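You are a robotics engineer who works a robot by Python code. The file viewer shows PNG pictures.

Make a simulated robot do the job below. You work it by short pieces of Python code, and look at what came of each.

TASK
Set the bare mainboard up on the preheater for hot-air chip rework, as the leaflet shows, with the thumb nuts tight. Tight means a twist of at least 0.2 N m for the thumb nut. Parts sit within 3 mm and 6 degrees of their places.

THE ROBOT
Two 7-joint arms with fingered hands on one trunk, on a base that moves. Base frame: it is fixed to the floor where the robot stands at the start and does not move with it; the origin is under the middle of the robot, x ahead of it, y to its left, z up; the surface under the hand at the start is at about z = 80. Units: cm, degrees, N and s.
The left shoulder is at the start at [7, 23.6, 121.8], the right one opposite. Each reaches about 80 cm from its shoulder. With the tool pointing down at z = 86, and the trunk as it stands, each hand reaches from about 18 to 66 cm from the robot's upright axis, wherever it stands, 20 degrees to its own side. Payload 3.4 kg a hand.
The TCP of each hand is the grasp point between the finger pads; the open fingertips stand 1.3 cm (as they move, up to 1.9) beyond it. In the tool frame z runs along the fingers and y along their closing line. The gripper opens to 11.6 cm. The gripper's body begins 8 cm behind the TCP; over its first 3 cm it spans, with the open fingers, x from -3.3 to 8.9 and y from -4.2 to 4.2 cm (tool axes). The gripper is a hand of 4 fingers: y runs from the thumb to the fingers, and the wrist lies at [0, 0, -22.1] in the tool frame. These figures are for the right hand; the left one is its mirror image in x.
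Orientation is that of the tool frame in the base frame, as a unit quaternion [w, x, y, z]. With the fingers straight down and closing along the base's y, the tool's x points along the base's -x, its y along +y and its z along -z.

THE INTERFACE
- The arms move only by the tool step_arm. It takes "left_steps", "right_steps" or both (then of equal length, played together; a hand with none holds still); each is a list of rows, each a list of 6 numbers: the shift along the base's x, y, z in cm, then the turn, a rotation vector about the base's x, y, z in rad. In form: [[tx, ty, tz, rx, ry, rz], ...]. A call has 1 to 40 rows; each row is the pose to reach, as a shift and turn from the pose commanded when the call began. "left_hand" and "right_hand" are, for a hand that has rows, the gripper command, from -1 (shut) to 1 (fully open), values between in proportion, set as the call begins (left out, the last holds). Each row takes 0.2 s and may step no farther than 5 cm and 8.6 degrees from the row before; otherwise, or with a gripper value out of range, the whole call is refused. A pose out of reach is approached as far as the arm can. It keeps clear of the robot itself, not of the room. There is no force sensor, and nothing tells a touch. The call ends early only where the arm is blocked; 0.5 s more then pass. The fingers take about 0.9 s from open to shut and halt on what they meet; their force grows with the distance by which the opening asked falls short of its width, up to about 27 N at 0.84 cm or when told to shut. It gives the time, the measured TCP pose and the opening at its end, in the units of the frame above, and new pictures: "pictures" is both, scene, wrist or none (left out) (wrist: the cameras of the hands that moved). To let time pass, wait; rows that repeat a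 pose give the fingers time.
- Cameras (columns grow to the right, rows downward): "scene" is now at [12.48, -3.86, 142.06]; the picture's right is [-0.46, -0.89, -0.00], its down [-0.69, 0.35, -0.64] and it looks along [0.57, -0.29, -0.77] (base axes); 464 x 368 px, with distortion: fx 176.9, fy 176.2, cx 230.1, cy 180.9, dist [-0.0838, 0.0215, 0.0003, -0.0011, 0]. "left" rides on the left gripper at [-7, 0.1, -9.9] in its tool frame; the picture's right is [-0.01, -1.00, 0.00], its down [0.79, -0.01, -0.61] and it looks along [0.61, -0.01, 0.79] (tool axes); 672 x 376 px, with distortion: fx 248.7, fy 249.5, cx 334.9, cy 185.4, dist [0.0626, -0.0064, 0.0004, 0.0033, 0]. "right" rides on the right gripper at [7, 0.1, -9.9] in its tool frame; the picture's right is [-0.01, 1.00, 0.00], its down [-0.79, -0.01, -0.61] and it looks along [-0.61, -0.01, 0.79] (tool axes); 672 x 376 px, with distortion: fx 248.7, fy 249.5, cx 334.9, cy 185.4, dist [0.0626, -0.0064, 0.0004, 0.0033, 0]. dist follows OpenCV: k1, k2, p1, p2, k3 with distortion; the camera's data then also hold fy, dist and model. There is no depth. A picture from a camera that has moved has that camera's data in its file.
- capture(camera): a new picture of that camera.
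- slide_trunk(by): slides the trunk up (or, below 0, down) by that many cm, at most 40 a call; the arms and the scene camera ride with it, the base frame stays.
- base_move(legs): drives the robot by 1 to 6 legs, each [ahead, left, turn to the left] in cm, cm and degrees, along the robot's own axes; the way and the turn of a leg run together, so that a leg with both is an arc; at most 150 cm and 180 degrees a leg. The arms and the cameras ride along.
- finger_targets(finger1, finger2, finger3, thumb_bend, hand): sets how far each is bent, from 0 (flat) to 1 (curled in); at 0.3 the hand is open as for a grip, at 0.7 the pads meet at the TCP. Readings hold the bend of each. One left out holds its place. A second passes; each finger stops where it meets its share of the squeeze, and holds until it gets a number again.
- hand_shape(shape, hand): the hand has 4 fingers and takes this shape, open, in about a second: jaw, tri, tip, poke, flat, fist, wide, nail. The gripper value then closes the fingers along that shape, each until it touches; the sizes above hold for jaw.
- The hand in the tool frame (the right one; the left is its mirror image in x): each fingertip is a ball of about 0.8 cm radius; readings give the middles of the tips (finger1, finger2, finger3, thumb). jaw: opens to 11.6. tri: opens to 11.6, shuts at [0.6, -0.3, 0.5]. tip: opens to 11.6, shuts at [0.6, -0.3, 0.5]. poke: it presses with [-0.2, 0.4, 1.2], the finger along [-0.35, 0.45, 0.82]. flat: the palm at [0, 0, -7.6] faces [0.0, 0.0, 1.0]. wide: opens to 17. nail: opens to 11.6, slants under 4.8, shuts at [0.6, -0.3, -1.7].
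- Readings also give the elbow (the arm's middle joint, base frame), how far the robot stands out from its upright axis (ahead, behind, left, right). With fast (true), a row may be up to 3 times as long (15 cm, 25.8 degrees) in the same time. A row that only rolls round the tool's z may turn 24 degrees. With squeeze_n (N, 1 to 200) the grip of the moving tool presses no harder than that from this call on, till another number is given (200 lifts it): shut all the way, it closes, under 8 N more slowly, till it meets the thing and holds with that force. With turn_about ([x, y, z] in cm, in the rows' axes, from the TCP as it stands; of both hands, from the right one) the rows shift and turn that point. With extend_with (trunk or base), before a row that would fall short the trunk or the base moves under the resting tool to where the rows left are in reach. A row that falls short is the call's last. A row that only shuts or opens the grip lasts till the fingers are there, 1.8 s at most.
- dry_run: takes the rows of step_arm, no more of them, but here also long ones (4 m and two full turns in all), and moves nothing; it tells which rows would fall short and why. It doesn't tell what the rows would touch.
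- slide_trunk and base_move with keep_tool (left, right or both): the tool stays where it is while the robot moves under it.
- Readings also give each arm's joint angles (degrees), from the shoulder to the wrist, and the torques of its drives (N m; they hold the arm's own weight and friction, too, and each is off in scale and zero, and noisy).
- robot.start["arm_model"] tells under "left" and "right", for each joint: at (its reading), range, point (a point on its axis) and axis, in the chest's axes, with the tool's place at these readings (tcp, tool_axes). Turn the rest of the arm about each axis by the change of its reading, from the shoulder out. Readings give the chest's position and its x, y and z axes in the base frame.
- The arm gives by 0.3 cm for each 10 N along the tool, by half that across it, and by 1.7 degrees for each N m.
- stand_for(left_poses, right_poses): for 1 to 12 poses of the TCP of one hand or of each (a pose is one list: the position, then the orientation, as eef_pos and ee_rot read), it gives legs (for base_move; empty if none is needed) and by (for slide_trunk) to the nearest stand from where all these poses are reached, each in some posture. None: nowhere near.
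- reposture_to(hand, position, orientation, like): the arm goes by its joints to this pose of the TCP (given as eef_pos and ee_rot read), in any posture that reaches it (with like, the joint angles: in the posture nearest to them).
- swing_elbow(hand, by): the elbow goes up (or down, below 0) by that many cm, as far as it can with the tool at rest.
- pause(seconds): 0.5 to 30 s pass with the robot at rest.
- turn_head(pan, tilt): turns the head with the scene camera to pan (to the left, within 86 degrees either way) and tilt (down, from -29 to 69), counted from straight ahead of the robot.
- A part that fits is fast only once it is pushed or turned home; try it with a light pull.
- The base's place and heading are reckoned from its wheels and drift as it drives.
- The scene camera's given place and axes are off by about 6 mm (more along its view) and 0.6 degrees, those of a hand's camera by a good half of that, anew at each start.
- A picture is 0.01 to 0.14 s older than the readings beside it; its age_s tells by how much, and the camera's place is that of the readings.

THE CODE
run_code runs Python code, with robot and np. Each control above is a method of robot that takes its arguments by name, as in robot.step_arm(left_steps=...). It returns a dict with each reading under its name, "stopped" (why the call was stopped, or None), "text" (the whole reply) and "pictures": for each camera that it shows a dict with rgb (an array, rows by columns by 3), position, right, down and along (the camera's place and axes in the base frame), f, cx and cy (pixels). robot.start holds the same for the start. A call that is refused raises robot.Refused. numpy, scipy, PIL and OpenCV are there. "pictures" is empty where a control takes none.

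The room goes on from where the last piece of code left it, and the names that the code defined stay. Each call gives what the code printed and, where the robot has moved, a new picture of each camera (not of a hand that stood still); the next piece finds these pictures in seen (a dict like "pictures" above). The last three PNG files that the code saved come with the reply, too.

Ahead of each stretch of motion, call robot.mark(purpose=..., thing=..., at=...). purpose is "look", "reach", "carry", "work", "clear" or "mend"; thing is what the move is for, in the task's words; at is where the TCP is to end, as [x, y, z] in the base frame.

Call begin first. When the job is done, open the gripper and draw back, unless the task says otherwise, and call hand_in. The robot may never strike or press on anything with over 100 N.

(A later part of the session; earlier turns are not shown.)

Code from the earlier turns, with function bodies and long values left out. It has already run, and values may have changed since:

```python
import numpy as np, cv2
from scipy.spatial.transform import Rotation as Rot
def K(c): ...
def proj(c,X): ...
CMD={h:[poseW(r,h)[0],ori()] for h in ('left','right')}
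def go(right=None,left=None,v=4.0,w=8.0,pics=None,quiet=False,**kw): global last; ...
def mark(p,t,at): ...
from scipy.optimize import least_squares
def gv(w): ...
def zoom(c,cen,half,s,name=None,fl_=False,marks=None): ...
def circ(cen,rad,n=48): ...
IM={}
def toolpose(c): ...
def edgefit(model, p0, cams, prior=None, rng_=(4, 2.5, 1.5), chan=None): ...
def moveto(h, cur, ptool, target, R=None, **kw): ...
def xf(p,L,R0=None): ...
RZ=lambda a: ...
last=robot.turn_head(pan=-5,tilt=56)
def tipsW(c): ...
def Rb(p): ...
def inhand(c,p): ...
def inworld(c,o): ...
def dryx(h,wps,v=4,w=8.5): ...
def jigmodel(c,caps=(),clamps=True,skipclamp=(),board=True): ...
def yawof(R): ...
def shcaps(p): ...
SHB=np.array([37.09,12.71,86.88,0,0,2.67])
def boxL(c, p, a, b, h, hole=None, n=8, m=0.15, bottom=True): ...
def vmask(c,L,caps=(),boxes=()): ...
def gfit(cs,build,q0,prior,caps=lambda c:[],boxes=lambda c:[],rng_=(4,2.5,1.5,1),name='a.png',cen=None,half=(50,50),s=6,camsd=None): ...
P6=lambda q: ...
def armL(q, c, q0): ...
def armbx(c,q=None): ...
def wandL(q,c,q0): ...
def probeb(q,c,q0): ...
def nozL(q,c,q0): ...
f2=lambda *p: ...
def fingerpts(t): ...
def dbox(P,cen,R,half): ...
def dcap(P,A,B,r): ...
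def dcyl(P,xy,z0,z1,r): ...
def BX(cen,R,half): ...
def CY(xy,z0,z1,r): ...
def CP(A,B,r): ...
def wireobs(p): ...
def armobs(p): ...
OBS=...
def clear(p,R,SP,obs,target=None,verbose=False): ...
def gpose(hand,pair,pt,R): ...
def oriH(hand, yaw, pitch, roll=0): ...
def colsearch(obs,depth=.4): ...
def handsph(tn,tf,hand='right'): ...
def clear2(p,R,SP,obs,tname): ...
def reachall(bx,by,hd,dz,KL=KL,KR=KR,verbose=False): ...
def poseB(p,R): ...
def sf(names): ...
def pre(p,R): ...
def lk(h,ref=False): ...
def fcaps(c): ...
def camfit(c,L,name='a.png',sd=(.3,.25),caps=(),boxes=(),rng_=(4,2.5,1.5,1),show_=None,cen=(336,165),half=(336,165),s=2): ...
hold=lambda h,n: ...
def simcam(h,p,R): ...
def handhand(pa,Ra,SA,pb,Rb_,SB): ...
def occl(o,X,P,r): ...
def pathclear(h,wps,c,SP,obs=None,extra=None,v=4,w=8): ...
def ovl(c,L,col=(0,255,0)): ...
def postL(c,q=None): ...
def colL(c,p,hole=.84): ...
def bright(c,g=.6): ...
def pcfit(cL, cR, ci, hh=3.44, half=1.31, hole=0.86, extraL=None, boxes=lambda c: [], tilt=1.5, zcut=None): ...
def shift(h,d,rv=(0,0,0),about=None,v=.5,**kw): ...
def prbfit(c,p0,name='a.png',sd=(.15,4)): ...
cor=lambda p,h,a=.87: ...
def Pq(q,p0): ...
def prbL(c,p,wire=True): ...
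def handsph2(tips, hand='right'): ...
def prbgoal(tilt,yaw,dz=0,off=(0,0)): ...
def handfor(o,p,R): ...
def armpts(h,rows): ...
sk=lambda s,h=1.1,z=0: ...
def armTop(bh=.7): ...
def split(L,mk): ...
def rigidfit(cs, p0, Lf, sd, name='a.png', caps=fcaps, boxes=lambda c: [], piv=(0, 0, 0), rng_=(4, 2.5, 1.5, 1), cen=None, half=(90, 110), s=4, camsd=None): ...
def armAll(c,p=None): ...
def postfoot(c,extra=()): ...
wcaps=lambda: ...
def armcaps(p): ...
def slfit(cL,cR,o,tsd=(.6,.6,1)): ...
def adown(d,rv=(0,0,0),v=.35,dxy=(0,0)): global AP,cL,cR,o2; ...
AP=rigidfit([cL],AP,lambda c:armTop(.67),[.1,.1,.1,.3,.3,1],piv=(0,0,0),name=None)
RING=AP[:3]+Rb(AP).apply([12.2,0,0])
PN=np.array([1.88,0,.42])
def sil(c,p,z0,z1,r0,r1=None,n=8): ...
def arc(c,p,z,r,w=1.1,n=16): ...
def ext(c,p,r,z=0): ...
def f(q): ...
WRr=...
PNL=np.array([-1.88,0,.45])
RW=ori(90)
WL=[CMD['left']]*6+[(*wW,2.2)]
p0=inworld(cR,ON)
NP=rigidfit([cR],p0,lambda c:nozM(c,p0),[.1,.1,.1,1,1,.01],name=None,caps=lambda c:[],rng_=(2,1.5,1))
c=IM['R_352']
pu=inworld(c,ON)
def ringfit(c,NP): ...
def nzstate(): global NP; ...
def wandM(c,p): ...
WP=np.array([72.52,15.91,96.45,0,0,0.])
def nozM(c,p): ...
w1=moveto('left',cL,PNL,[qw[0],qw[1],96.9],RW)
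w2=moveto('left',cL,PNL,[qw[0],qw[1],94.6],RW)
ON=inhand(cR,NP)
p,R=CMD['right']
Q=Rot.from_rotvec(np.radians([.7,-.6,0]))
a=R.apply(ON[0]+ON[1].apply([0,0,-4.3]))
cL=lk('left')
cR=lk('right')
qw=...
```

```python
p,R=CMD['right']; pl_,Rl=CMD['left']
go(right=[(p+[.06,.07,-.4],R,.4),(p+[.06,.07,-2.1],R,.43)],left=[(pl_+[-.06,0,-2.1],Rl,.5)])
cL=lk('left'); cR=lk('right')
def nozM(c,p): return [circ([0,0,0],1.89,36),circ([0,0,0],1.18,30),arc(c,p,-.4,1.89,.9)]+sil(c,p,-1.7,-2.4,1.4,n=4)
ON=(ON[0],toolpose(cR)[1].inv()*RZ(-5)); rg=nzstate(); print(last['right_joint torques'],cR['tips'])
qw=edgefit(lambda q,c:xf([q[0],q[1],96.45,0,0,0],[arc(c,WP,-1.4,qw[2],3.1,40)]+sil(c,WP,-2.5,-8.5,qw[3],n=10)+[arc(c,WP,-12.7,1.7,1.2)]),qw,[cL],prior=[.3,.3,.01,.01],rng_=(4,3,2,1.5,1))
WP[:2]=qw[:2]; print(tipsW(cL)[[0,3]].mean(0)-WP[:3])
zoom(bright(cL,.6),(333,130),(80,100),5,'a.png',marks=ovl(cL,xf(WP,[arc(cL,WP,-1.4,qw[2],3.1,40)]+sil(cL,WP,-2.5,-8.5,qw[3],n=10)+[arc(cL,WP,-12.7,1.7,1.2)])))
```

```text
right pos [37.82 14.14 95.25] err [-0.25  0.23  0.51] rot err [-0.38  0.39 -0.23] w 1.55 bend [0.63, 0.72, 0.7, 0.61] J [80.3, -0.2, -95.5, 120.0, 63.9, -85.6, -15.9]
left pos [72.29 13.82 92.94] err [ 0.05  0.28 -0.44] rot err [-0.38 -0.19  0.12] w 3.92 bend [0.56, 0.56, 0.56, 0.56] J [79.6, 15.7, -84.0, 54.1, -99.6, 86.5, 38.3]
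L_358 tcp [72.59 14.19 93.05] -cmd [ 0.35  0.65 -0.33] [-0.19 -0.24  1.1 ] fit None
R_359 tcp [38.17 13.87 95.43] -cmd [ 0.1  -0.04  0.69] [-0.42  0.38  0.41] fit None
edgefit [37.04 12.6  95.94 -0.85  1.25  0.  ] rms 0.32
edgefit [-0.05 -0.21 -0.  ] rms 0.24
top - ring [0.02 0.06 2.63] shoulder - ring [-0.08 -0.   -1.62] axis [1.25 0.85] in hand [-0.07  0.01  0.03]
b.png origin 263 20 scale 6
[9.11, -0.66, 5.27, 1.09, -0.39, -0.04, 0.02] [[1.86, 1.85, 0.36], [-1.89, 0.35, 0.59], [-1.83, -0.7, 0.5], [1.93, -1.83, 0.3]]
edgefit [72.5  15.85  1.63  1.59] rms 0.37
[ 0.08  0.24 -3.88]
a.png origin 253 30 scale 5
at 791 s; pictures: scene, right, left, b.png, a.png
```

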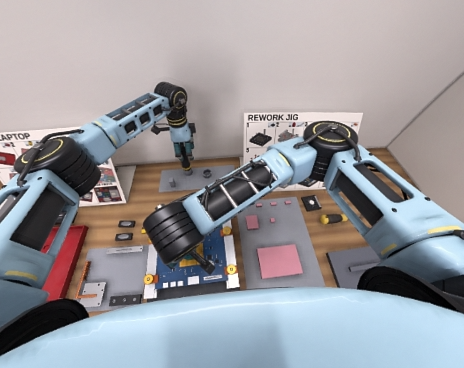

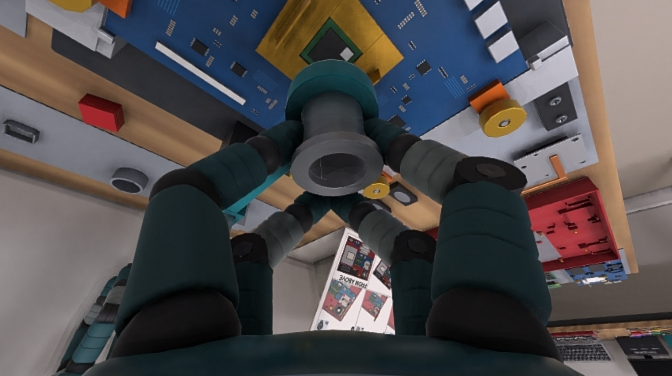

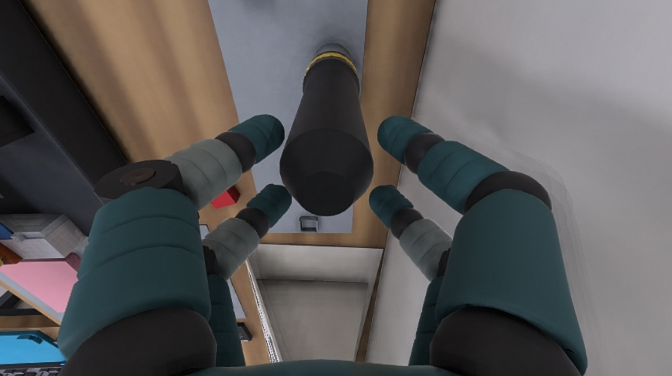

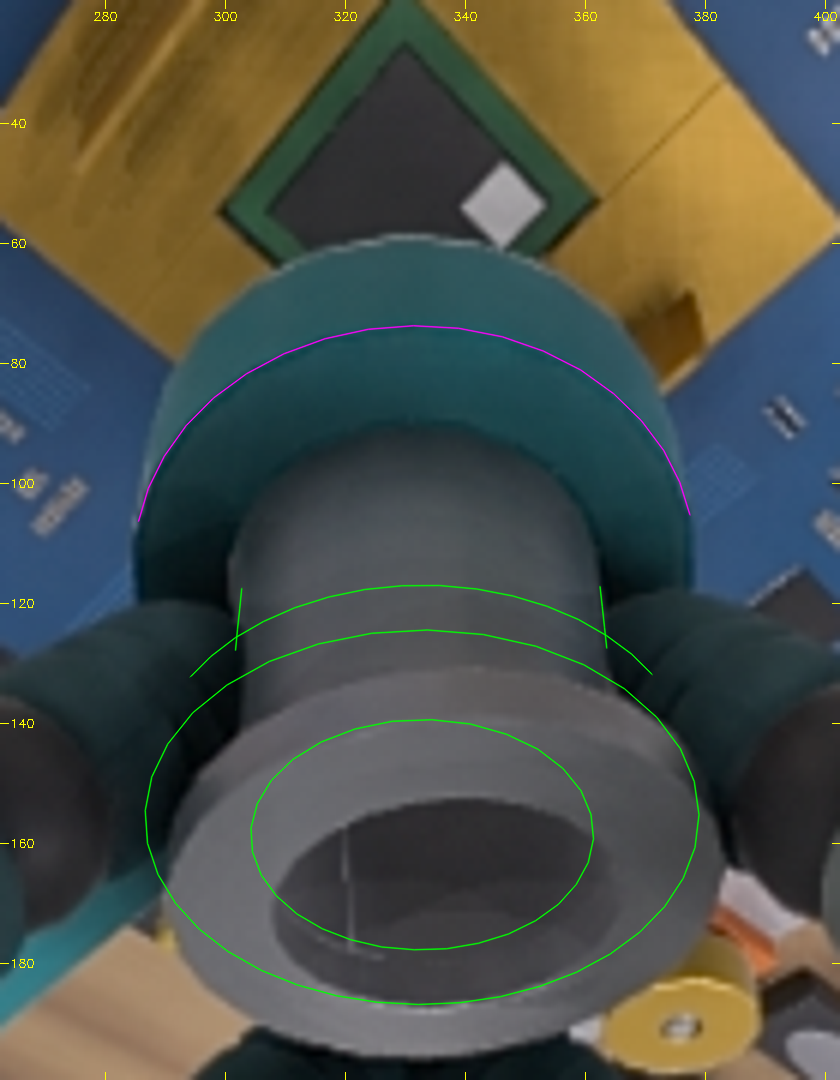

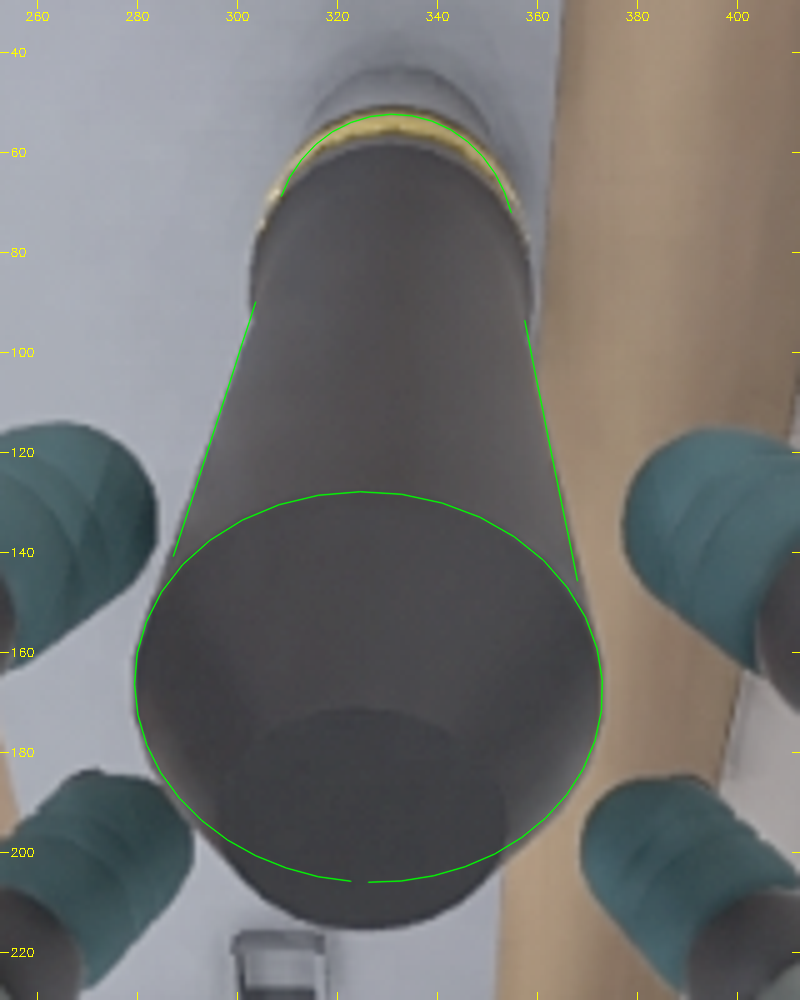

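```python
p0=inworld(cR,ON)
def f(q):
    p=Pq(np.r_[q,0],p0); return np.r_[(ext(cR,p,1.89)-[139,195.5,289.5,383])/.6,(ext(cR,p,1.18)-[152.3,186.5,307.7,365.5])/.6,q[3:5]/15]
s=least_squares(f,np.r_[p0[:3],0,0],diff_step=1e-4); p1=Pq(np.r_[s.x,0],p0); print(p1,s.fun.round(1))
def nozM(c,p): return [circ([0,0,0],1.89,36),circ([0,0,0],1.18,30),arc(c,p,-.4,1.89,.9)]+sil(c,p,-2.0,-3.0,1.4,n=5)
NP=rigidfit([cR],p1,lambda c:nozM(c,p1),[.3,.3,.3,6,6,.01],name=None,caps=lambda c:[],rng_=(3,2,1.5,1))
ax=Rb(NP).apply([0,0,1]); print('top - ring',NP[:3]-rg,'shoulder - ring',NP[:3]-4.3*ax-rg,'axis',np.degrees(ax[:2]),'in hand',inhand(cR,NP)[0],ON[0],'tips',tipsW(cR)[[0,3]]-rg)
zoom(bright(cR,.6),(333,130),(70,80),7,'b.png',marks=ovl(cR,xf(NP,nozM(cR,NP)))+ovl(cR,[circ(rg,1.46,40)],(255,0,255)))
zoom(bright(cR,.5),(333,130),(70,80),7,'a.png')
```

```text
[37.04 12.81 96.42 -6.87 -0.59 -4.99] [-0.2 -0.7  0.2  0.1  0.2  0.8 -0.1 -0.1 -0.5 -0. ]
edgefit [37.05 12.84 96.4   1.57  0.95 -0.  ] rms 0.27
top - ring [0.02 0.31 3.09] shoulder - ring [-0.03 -0.09 -1.19] axis [0.66 5.31] in hand [ 1.2   0.12 -1.34] [ 1.57 -0.05 -0.98] tips [[-1.38  1.36  1.28]
 [ 1.26 -1.21  1.3 ]]
b.png origin 263 50 scale 7
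a.png origin 263 50 scale 7
at 791 s; pictures: b.png, a.png
```

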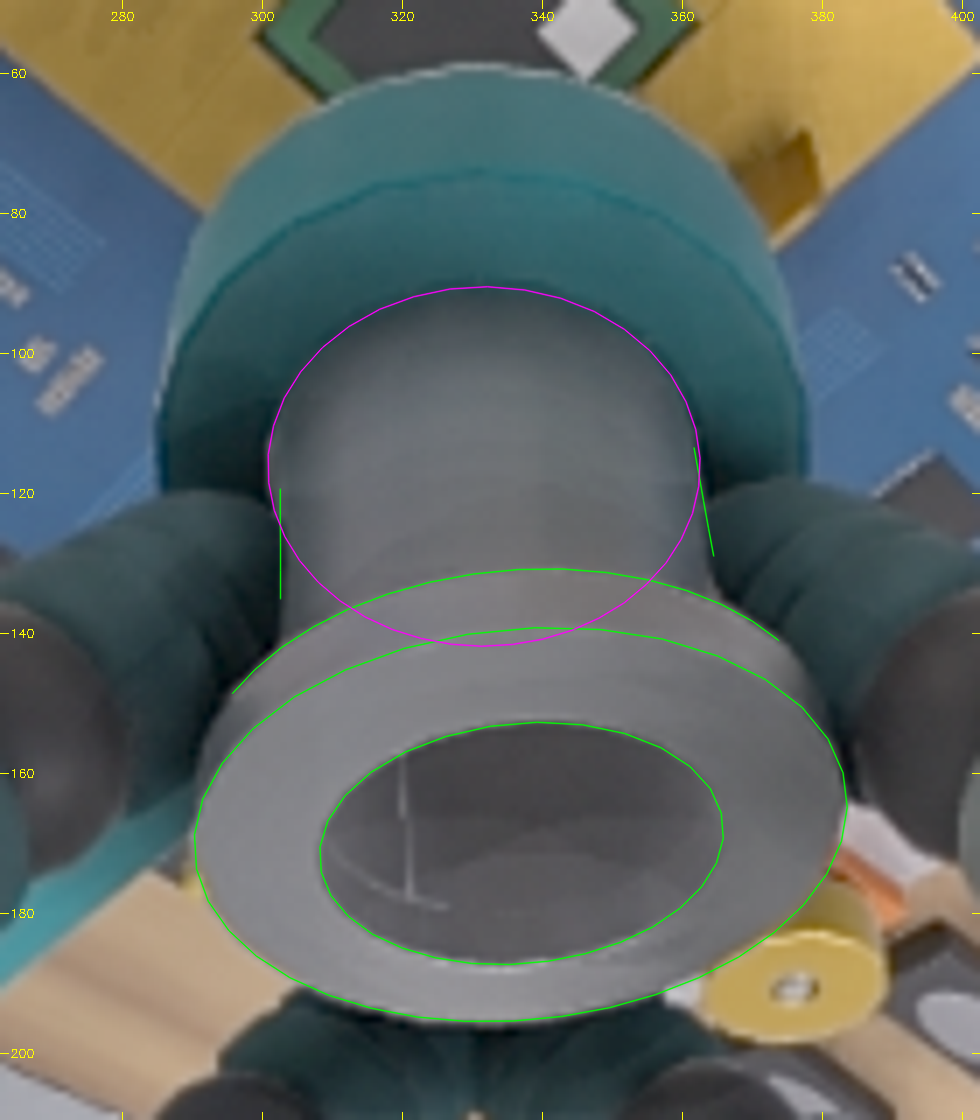

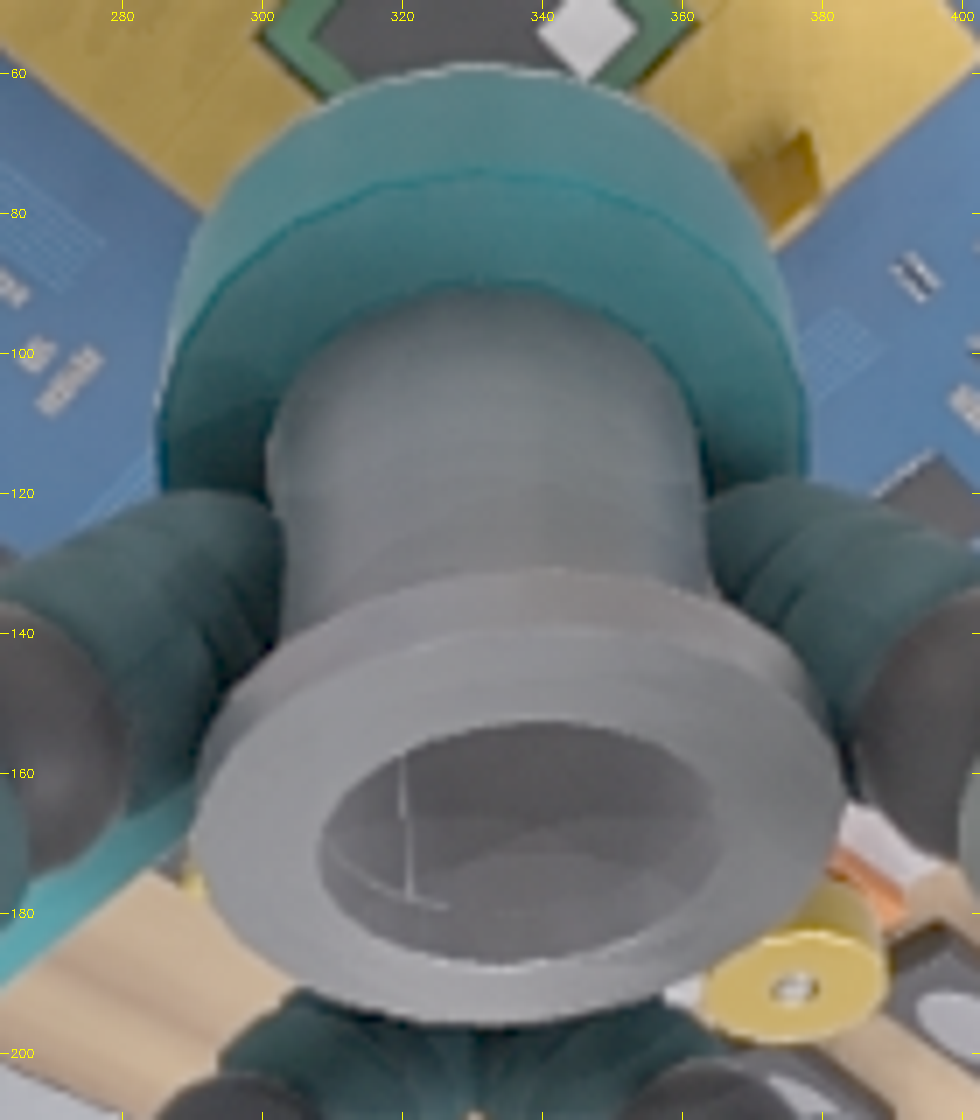

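```python
p,R=CMD['right']; pl_,Rl=CMD['left']
go(right=[(p+[.03,-.08,0],R)]*2,left=[(pl_+[-.08,-.24,0],Rl)]*2,right_hand=gv(3.05),squeeze_n=200)
cL=lk('left'); cR=lk('right'); print(cR['tips'],last['right_joint torques'])
zoom(bright(cR,.5),(333,130),(70,80),7,'a.png')
```

```text
right pos [38.05 13.98 95.18] err [-0.05  0.16  0.44] rot err [-0.38  0.39 -0.23] w 3.67 bend [0.56, 0.6, 0.6, 0.56] J [80.2, 0.1, -95.7, 120.2, 63.7, -85.4, -16.0]
left pos [72.14 13.72 92.97] err [-0.03  0.42 -0.41] rot err [-0.3  -0.27  0.12] w 3.92 bend [0.56, 0.56, 0.56, 0.56] J [79.7, 15.6, -84.1, 54.4, -99.7, 86.6, 38.8]
L_360 tcp [72.55 13.94 93.09] -cmd [ 0.39  0.64 -0.29] [-0.16 -0.1   1.02] fit None
R_361 tcp [38.29 13.82 95.15] -cmd [ 0.19 -0.01  0.41] [-0.46  0.34  0.52] fit None
[[1.88, 2.94, 0.46], [-1.89, 2.19, 0.46], [-1.87, -2.26, 0.48], [1.84, -2.81, 0.44]] [9.82, -2.01, 5.82, 1.26, -0.22, 0.08, 0.03]
a.png origin 263 50 scale 7
at 792 s; pictures: scene, right, a.png
```

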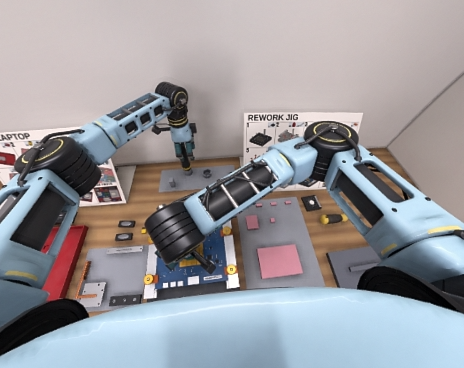

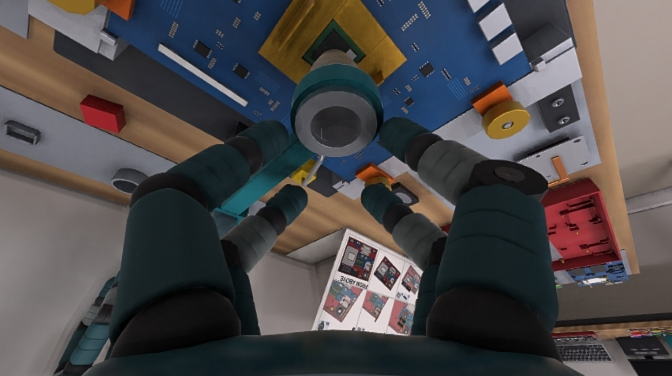

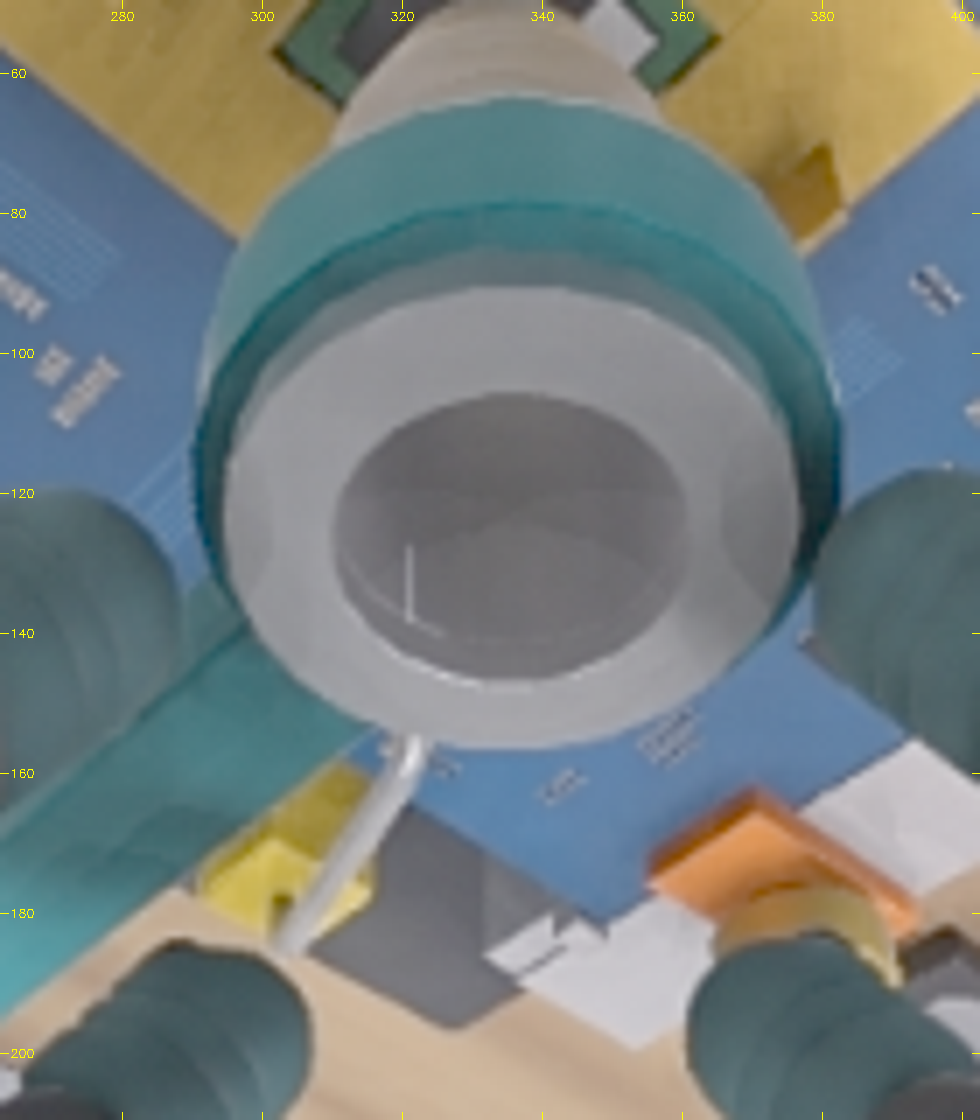

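```python
def nozM(c,p): return [circ([0,0,0],1.89,36),circ([0,0,0],1.18,30),arc(c,p,-.4,1.89,.9)]
p0=np.r_[rg+[0,0,.4],0,0,0]; L=xf(AP,armTop(.67)[:1]); L=[circ(rg,2.19,60)]; L=split(L,vmask(cR,L,fcaps(cR)+[(p0[:3],p0[:3]-[0,0,.3],2.0)]))
q=edgefit(lambda q,c_:[l+q for l in L],[0,0,0],[cR],prior=[.3,.3,.04],rng_=(5,3,2,1.5,1)); rg2=rg+q; p0[:3]=rg2+[0,0,.4]
NP=rigidfit([cR],p0,lambda c:nozM(c,p0),[.1,.1,.3,3,3,.01],name='a.png',caps=lambda c:[],rng_=(2,1.5,1),half=(60,60),s=6); print(NP[:3]-rg2,NP[3:])
cs=[IM[n] for n in('R_295','R_314','R_355','R_361','L_294')]
def capb(q,c,q0): return xf(P6(q),[l*[q[4]/q0[4],q[5]/q0[5],(q[2]-80)/(q0[2]-80)] for l in boxL(c,P6(q0),q0[4],q0[5],q0[2]-80,None)])
qc=gfit(cs,capb,[60.3,3.0,81.5,15,1.25,1.25],[.5,.5,.5,10,.3,.3],caps=fcaps,name='b.png',half=(28,28),s=5,camsd=.1); print(qc)
```

```text
edgefit [-0.01  0.14 -0.02] rms 0.29
edgefit [37.07 12.65 93.64 -0.28 -0.34 -0.  ] rms 0.19
[ 0.04 -0.03  0.34] [-0.28 -0.34 -0.  ]
edgefit [60.27  3.07 81.54 17.75  1.31  1.3  -0.04  0.02 -0.    0.02  0.02  0.01  0.01 -0.03  0.01  0.05 -0.    0.06 -0.04 -0.01  0.03] rms 0.21
[60.27  3.07 81.54 17.75  1.31  1.3 ]
at 792 s; pictures: a.png, b.png
```

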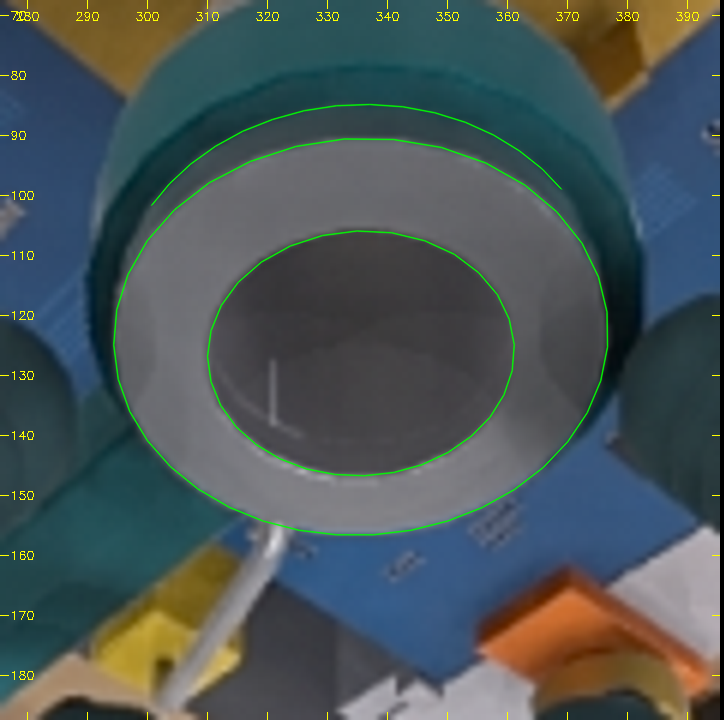

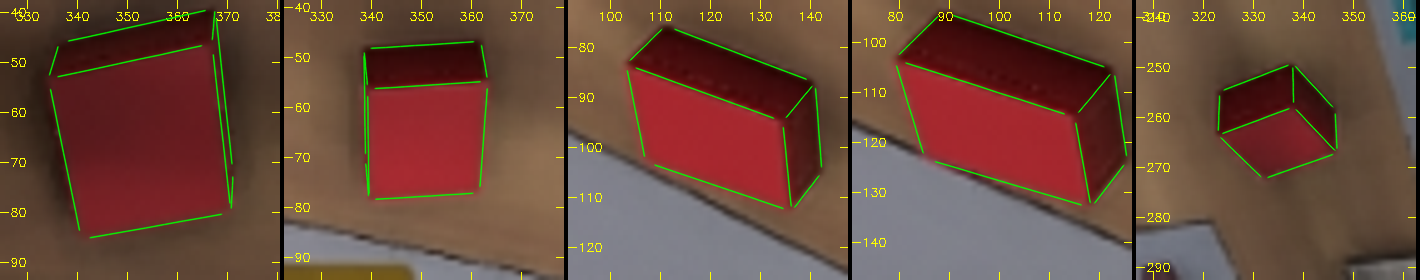

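```python
NOZP=RING+[0,0,.38]; OBS['noz']=CY(RING,88.3,93.72,1.9); CAP=P6(qc[:4]); OBS['cap']=BX(CAP[:3]-[0,0,.77],Rb(CAP),[1.31,1.31,.77])
RCP=oriH('right',17.75,5,0); pr0,Rr0=CMD['right']; SC=handsph2([[1.9,2.9,0],[-1.9,2.9,0],[-1.9,-2.9,0],[1.9,-2.9,0]])
w1=moveto('right',cR,PN,CAP[:3]+[-1,0,8],RCP); w2=moveto('right',cR,PN,CAP[:3]+[0,0,2],RCP)
WRr=[(pr0+[0,-.3,3.5],Rr0,1.8),(np.array([45,5,100.5]),oriH('right',35,11,0),3.2),(np.array([56,2,97]),oriH('right',22,7,0),3.4),(*w1,3),(*w2,2)]
pathclear('right',WRr,cR,SC); dryx('right',WRr)
qw=edgefit(lambda q,c:xf([q[0],q[1],96.45,0,0,0],[arc(c,WP,-1.4,qw[2],3.1,40)]+sil(c,WP,-2.5,-8.5,qw[3],n=10)+[arc(c,WP,-12.7,1.7,1.2)]),qw,[cL],prior=[.3,.3,.01,.01],rng_=(4,3,2,1.5,1))
WP[:2]=qw[:2]; print(tipsW(cL)[[0,3]].mean(0)-WP[:3])
```

```text
right 17 [(1.37, 'noz', 11), (2.98, 'noz', 11), (3.49, 'noz', 11), (4.16, 'noz', 11), (5.75, 'noz', 11), (6.12, 'post', 12), (5.18, 'post', 12), (5.52, 'post', 12), (6.7, 'post', 12), (7.7, 'post', 1), (6.61, 'post', 1), (6.29, 'leafR', 2), (5.41, 'leafR', 2), (5.12, 'leafR', 2), (4.09, 'cap', 11), (2.76, 'cap', 11), (1.69, 'cap', 11)]
17 every row is in reach
edgefit [72.56 15.86  1.63  1.59] rms 0.41
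[-0.02 -0.02 -3.83]
at 792 s; pictures: scene
```

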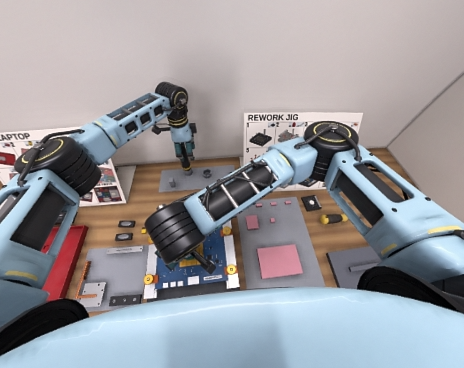

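```python
cW0=cL; OW0=inhand(cL,WP)
mark('reach','red cap',w2[0])
go(right=WRr,left=[CMD['left']],left_hand=-1,right_hand=gv(3.5),squeeze_n=16)
cL=lk('left'); cR=lk('right'); print(cL['tips'],cR['tips'],last['left_joint torques'])
def wandM(c,p): return [arc(c,p,-1.4,1.63,3.1,40)[np.r_[3:15]],arc(c,p,-1.4,1.63,3.1,40)[np.r_[25:37]],arc(c,p,-12.85,1.7,1.0)]+sil(c,p,-5.5,-8.5,1.59,n=8)+sil(c,p,-1.5,-3,1.62,n=5)
def wfit(c,o,name='a.png',sd=(.2,.2,.1,2,2,.01)):
    p0=inworld(c,o); p=rigidfit([c],p0,lambda c_:wandM(c_,p0),list(sd),piv=(0,0,-3.9),name=name,caps=lambda c:[],rng_=(4,3,2,1.5,1),cen=(330,130),half=(80,100),s=5); return p
W0=wfit(cW0,OW0,name=None,sd=(.2,.2,.02,2,2,.01)); print('in the stand',W0)
W1=wfit(cL,OW0); print(W1,inhand(cL,W1)[0]-OW0[0])
qc=gfit([cR],capb,qc,[.5,.5,.04,5,.01,.01],caps=fcaps,name='b.png',half=(50,50),s=7); print(tipsW(cR)[[0,3]].mean(0)-qc[:3],yawof(toolpose(cR)[1]))
```

```text
right pos [61.55  3.88 84.05] err [-0.27  0.25  0.34] rot err [-0.45  0.31 -0.12] w 3.57 bend [0.58, 0.58, 0.58, 0.58] J [70.6, 9.7, -93.8, 74.8, 68.7, -75.3, -39.6]
left pos [72.11 13.7  92.92] err [-0.05  0.4  -0.46] rot err [-0.38 -0.19  0.12] w 1.69 bend [0.61, 0.71, 0.72, 0.6] J [79.3, 15.7, -84.2, 54.6, -99.8, 86.1, 38.9]
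L_362 tcp [72.44 14.05 93.02] -cmd [ 0.28  0.76 -0.36] [-0.24 -0.17  1.12] fit None
R_363 tcp [62.16  3.94 84.18] -cmd [0.33 0.3  0.46] [-0.36  0.29  0.76] fit None
[[-1.87, 2.07, 0.46], [1.91, 0.7, 0.42], [1.84, -0.44, 0.4], [-1.88, -2.1, 0.45]] [[1.94, 2.57, 0.55], [-1.91, 2.64, 0.47], [-1.92, -2.5, 0.49], [1.88, -2.7, 0.31]] [14.7, -0.37, 4.57, 1.92, -0.03, 0.03, 0.22]
edgefit [72.56 15.85 92.57 -0.01  0.1   0.  ] rms 0.39
in the stand [72.57 15.85 96.47 -0.01  0.1   0.  ]
edgefit [72.4  16.05 92.66 -1.09 -0.33 -0.  ] rms 0.4
[72.37 16.13 96.56 -1.17 -0.4   0.11] [-0.16  0.07 -0.18]
edgefit [60.36  2.93 81.55 17.9   1.3   1.31] rms 0.22
[0.05 0.36 2.03] 18.022300736441956
at 796 s; pictures: scene, right, left, a.png, b.png
```

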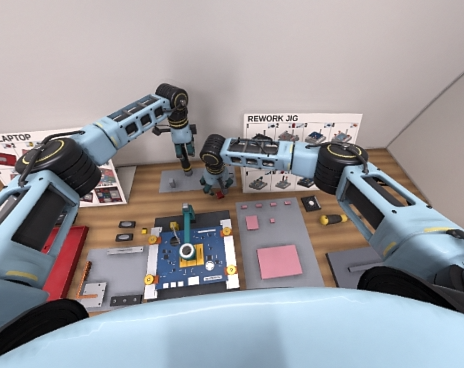

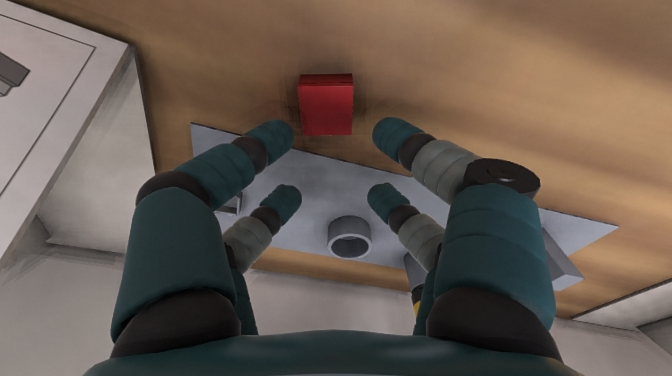

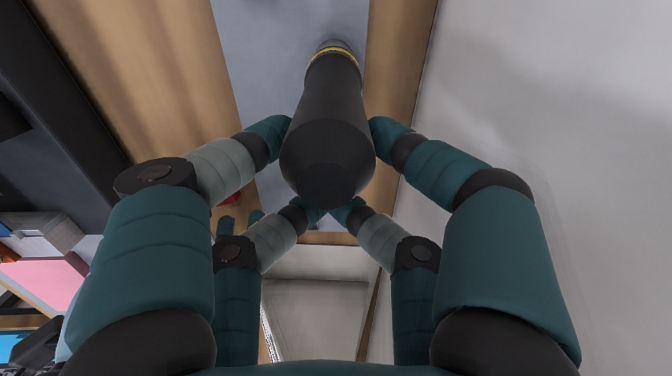

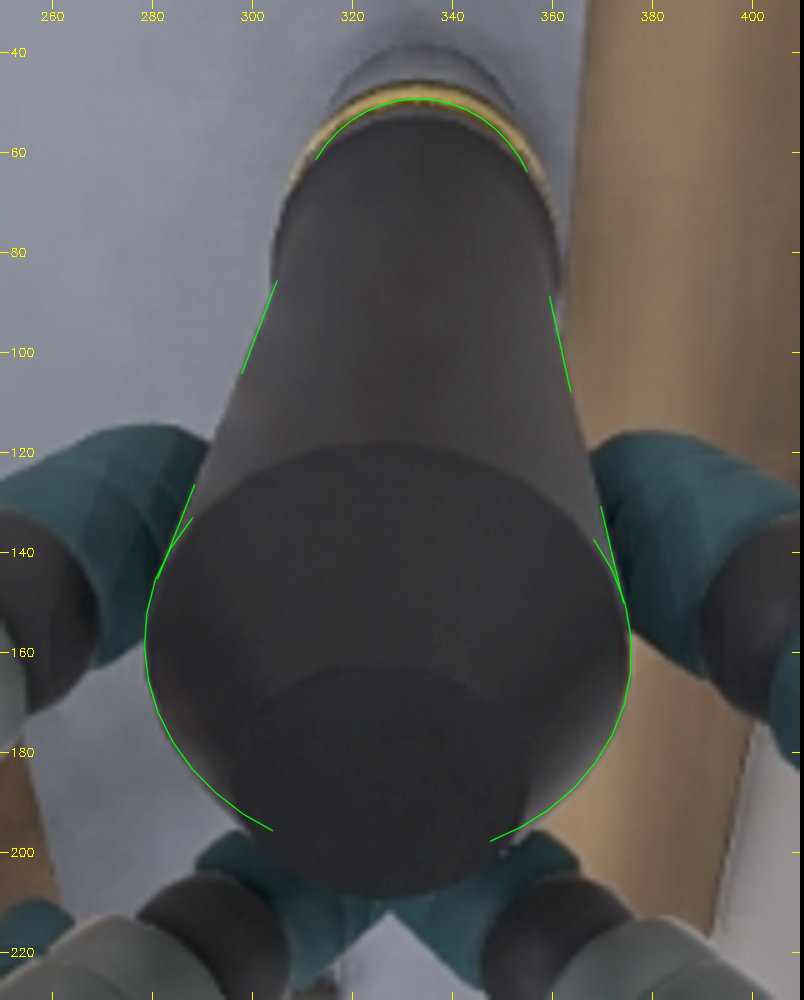

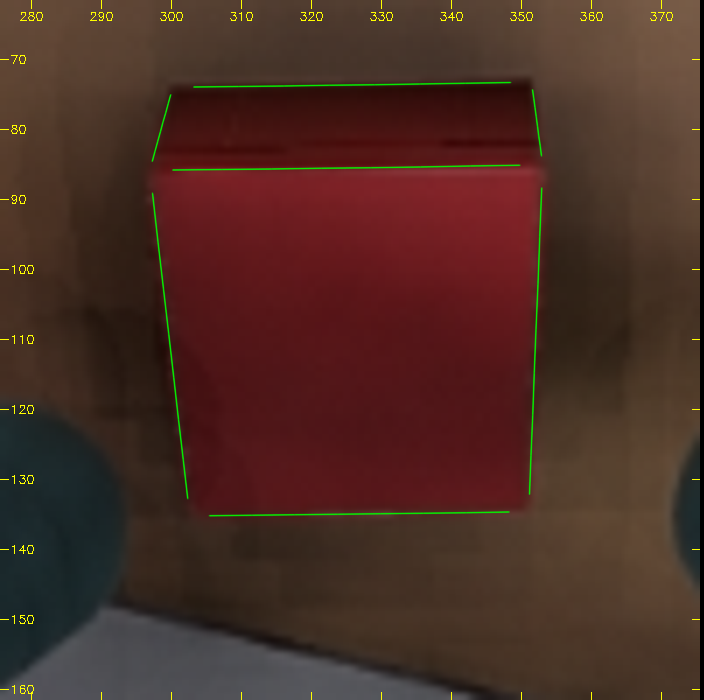

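```python
zoom(bright(cW0,.6),(331,75),(45,40),10,'a.png',marks=ovl(cW0,xf(W0,[arc(cW0,W0,z,1.7,1.0) for z in(-12.85,-13.4)])))
qz=edgefit(lambda q,c:xf(W0,[arc(c,W0,q[0],1.7,.8),arc(c,W0,q[1],1.63,.9)]),[-13.3,-1.4],[cW0],prior=[.5,.3],rng_=(1.5,1)); print(qz)
def wandM(c,p): a=arc(c,p,-1.4,1.63,3.1,40); return [a[5:35],arc(c,p,qz[0],1.7,.8)]+sil(c,p,-5.8,-8.5,1.59,n=8)
def wext(c,p):
    a=proj(c,xf(p,[circ([0,0,-1.4],1.63,180)])[0]); b=proj(c,xf(p,[circ([0,0,qz[0]],1.7,180)])[0]); return np.r_[a[:,1].min(),a[:,0].min(),a[:,0].max(),b[:,1].min(),b[b[:,1].argmin(),0]]
print(wext(cW0,W0))
p0=inworld(cL,OW0); s=least_squares(lambda q:np.r_[(wext(cL,Pq(np.r_[q,0],p0))-[118.5,278.5,375.6,45.8,333])/[.5,.5,.5,.4,1.5],(q[2]-p0[2])/.05],np.r_[p0[:3],0,0],diff_step=1e-4); p1=Pq(np.r_[s.x,0],p0)
W1=rigidfit([cL],p1,lambda c:wandM(c,p1),[.2,.2,.05,2,2,.01],piv=(0,0,-3.9),name='b.png',caps=lambda c:[],rng_=(1.5,1),cen=(330,130),half=(80,100),s=5); OW=inhand(cL,W1); print(W1,OW[0]+OW[1].apply([0,0,-3.9]))
```

```text
a.png origin 286 35 scale 10
edgefit [-12.92  -1.42] rms 0.28
[-12.92  -1.42]
[119.4  281.5  376.6   47.14 332.93]
edgefit [72.4  16.04 92.61 -0.4  -0.31  0.  ] rms 0.36
[72.36 16.07 96.51 -0.35 -0.59  0.11] [-1.99  0.03  0.4 ]
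at 796 s; pictures: a.png, b.png
```

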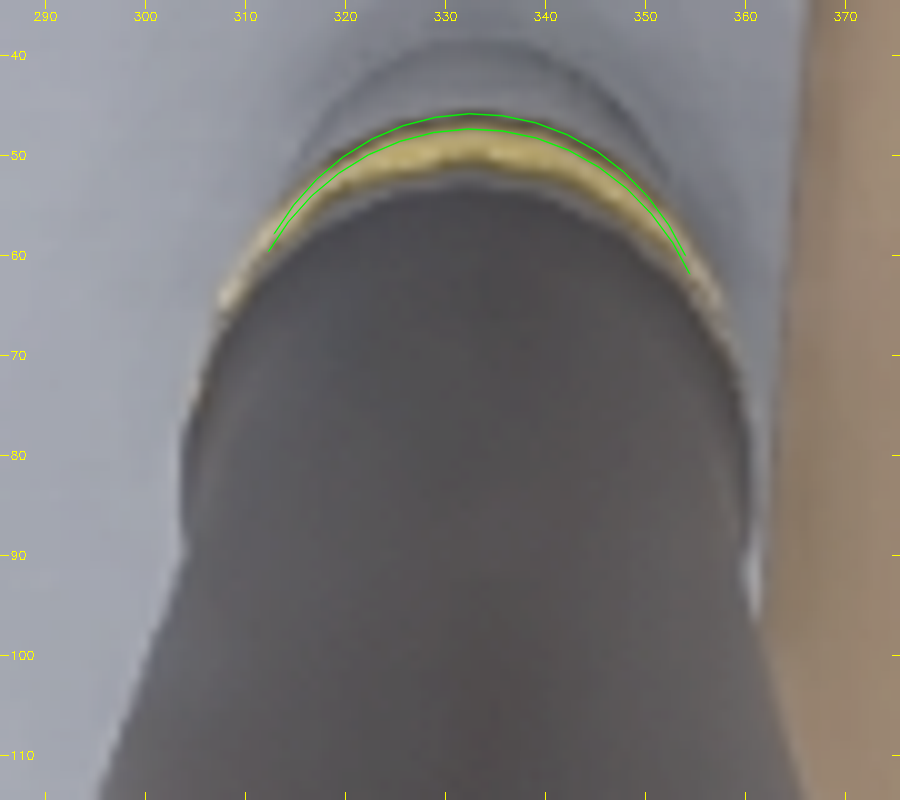

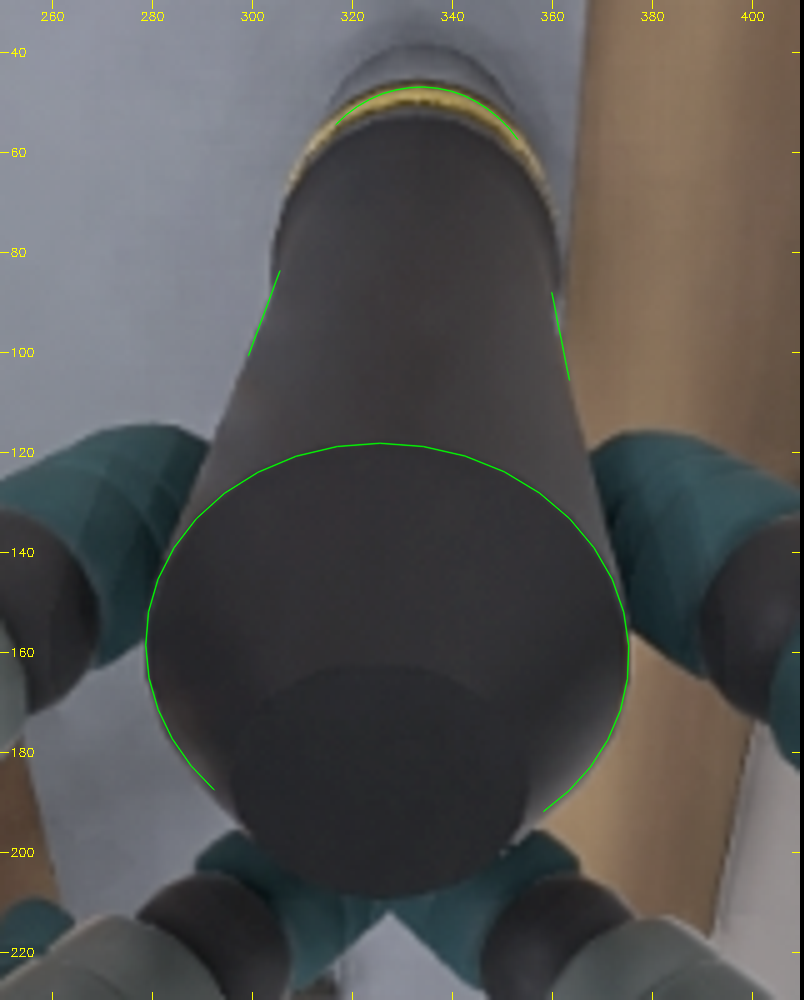

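```python
mark('carry','wand',[37.1,10.8,107.5])
p,R=CMD['right']; pl_,Rl=CMD['left']
go(right=[(p+[-.03,-.36,-.8],R,.5),(p+[-.03,-.36,-2.27],R,.5)],left=[(pl_+[0,0,1.5],Rl,.5),(pl_+[0,0,4.2],Rl,1.0)])
cL=lk('left'); cR=lk('right'); print(cL['tips'],last['left_joint torques'],last['right_joint torques'])
W1=wfit(cL,OW,sd=(.2,.2,.2,2,2,.01)); o=inhand(cL,W1); print(W1,o[0]-OW[0],np.degrees((o[1]*OW[1].inv()).as_rotvec()))
qc=gfit([cR],capb,qc,[.5,.5,.1,5,.005,.005],caps=fcaps,name='b.png',half=(60,50),s=7); d=tipsW(cR)[[0,3]].mean(0)-qc[:3]; print(d,RZ(-18).apply(d),yawof(toolpose(cR)[1]))
zoom(bright(cR),proj(cR,W1[:3]-[0,0,15])[0],(50,60),7,'c.png')
```

```text
right pos [61.76  3.48 81.9 ] err [-0.03  0.21  0.46] rot err [-0.45  0.31 -0.12] w 3.57 bend [0.58, 0.58, 0.58, 0.58] J [68.4, 9.2, -94.6, 72.1, 67.3, -72.9, -40.9]
left pos [72.15 13.72 97.24] err [-0.02  0.43 -0.34] rot err [-0.38 -0.19  0.12] w 1.68 bend [0.61, 0.71, 0.72, 0.6] J [83.1, 16.8, -82.7, 56.9, -98.2, 90.5, 39.7]
L_364 tcp [72.48 13.95 97.41] -cmd [ 0.32  0.65 -0.17] [-0.18 -0.2   1.08] fit None
R_365 tcp [62.19  3.6  81.94] -cmd [0.4  0.33 0.49] [-0.35  0.29  0.71] fit None
[[-1.87, 2.07, 0.46], [1.91, 0.7, 0.42], [1.84, -0.44, 0.4], [-1.88, -2.1, 0.45]] [15.57, -0.55, 4.87, 1.61, 0.01, 0.14, 0.22] [13.9, -1.61, 5.25, 1.84, -0.09, 0.05, 0.04]
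edgefit [72.43 15.92 97.02 -0.72 -0.05 -0.  ] rms 0.3
[ 72.39  15.99 100.92  -1.    -0.68   0.07] [-0.03  0.02 -0.02] [0.05 0.72 0.  ]
edgefit [60.28  3.01 81.57 18.08  1.3   1.31] rms 0.22
[ 0.16 -0.05 -0.24] [ 0.13 -0.09 -0.24] 17.97303824676897
c.png origin 412 300 scale 7
at 797 s; pictures: scene, right, left, a.png, b.png, c.png
```

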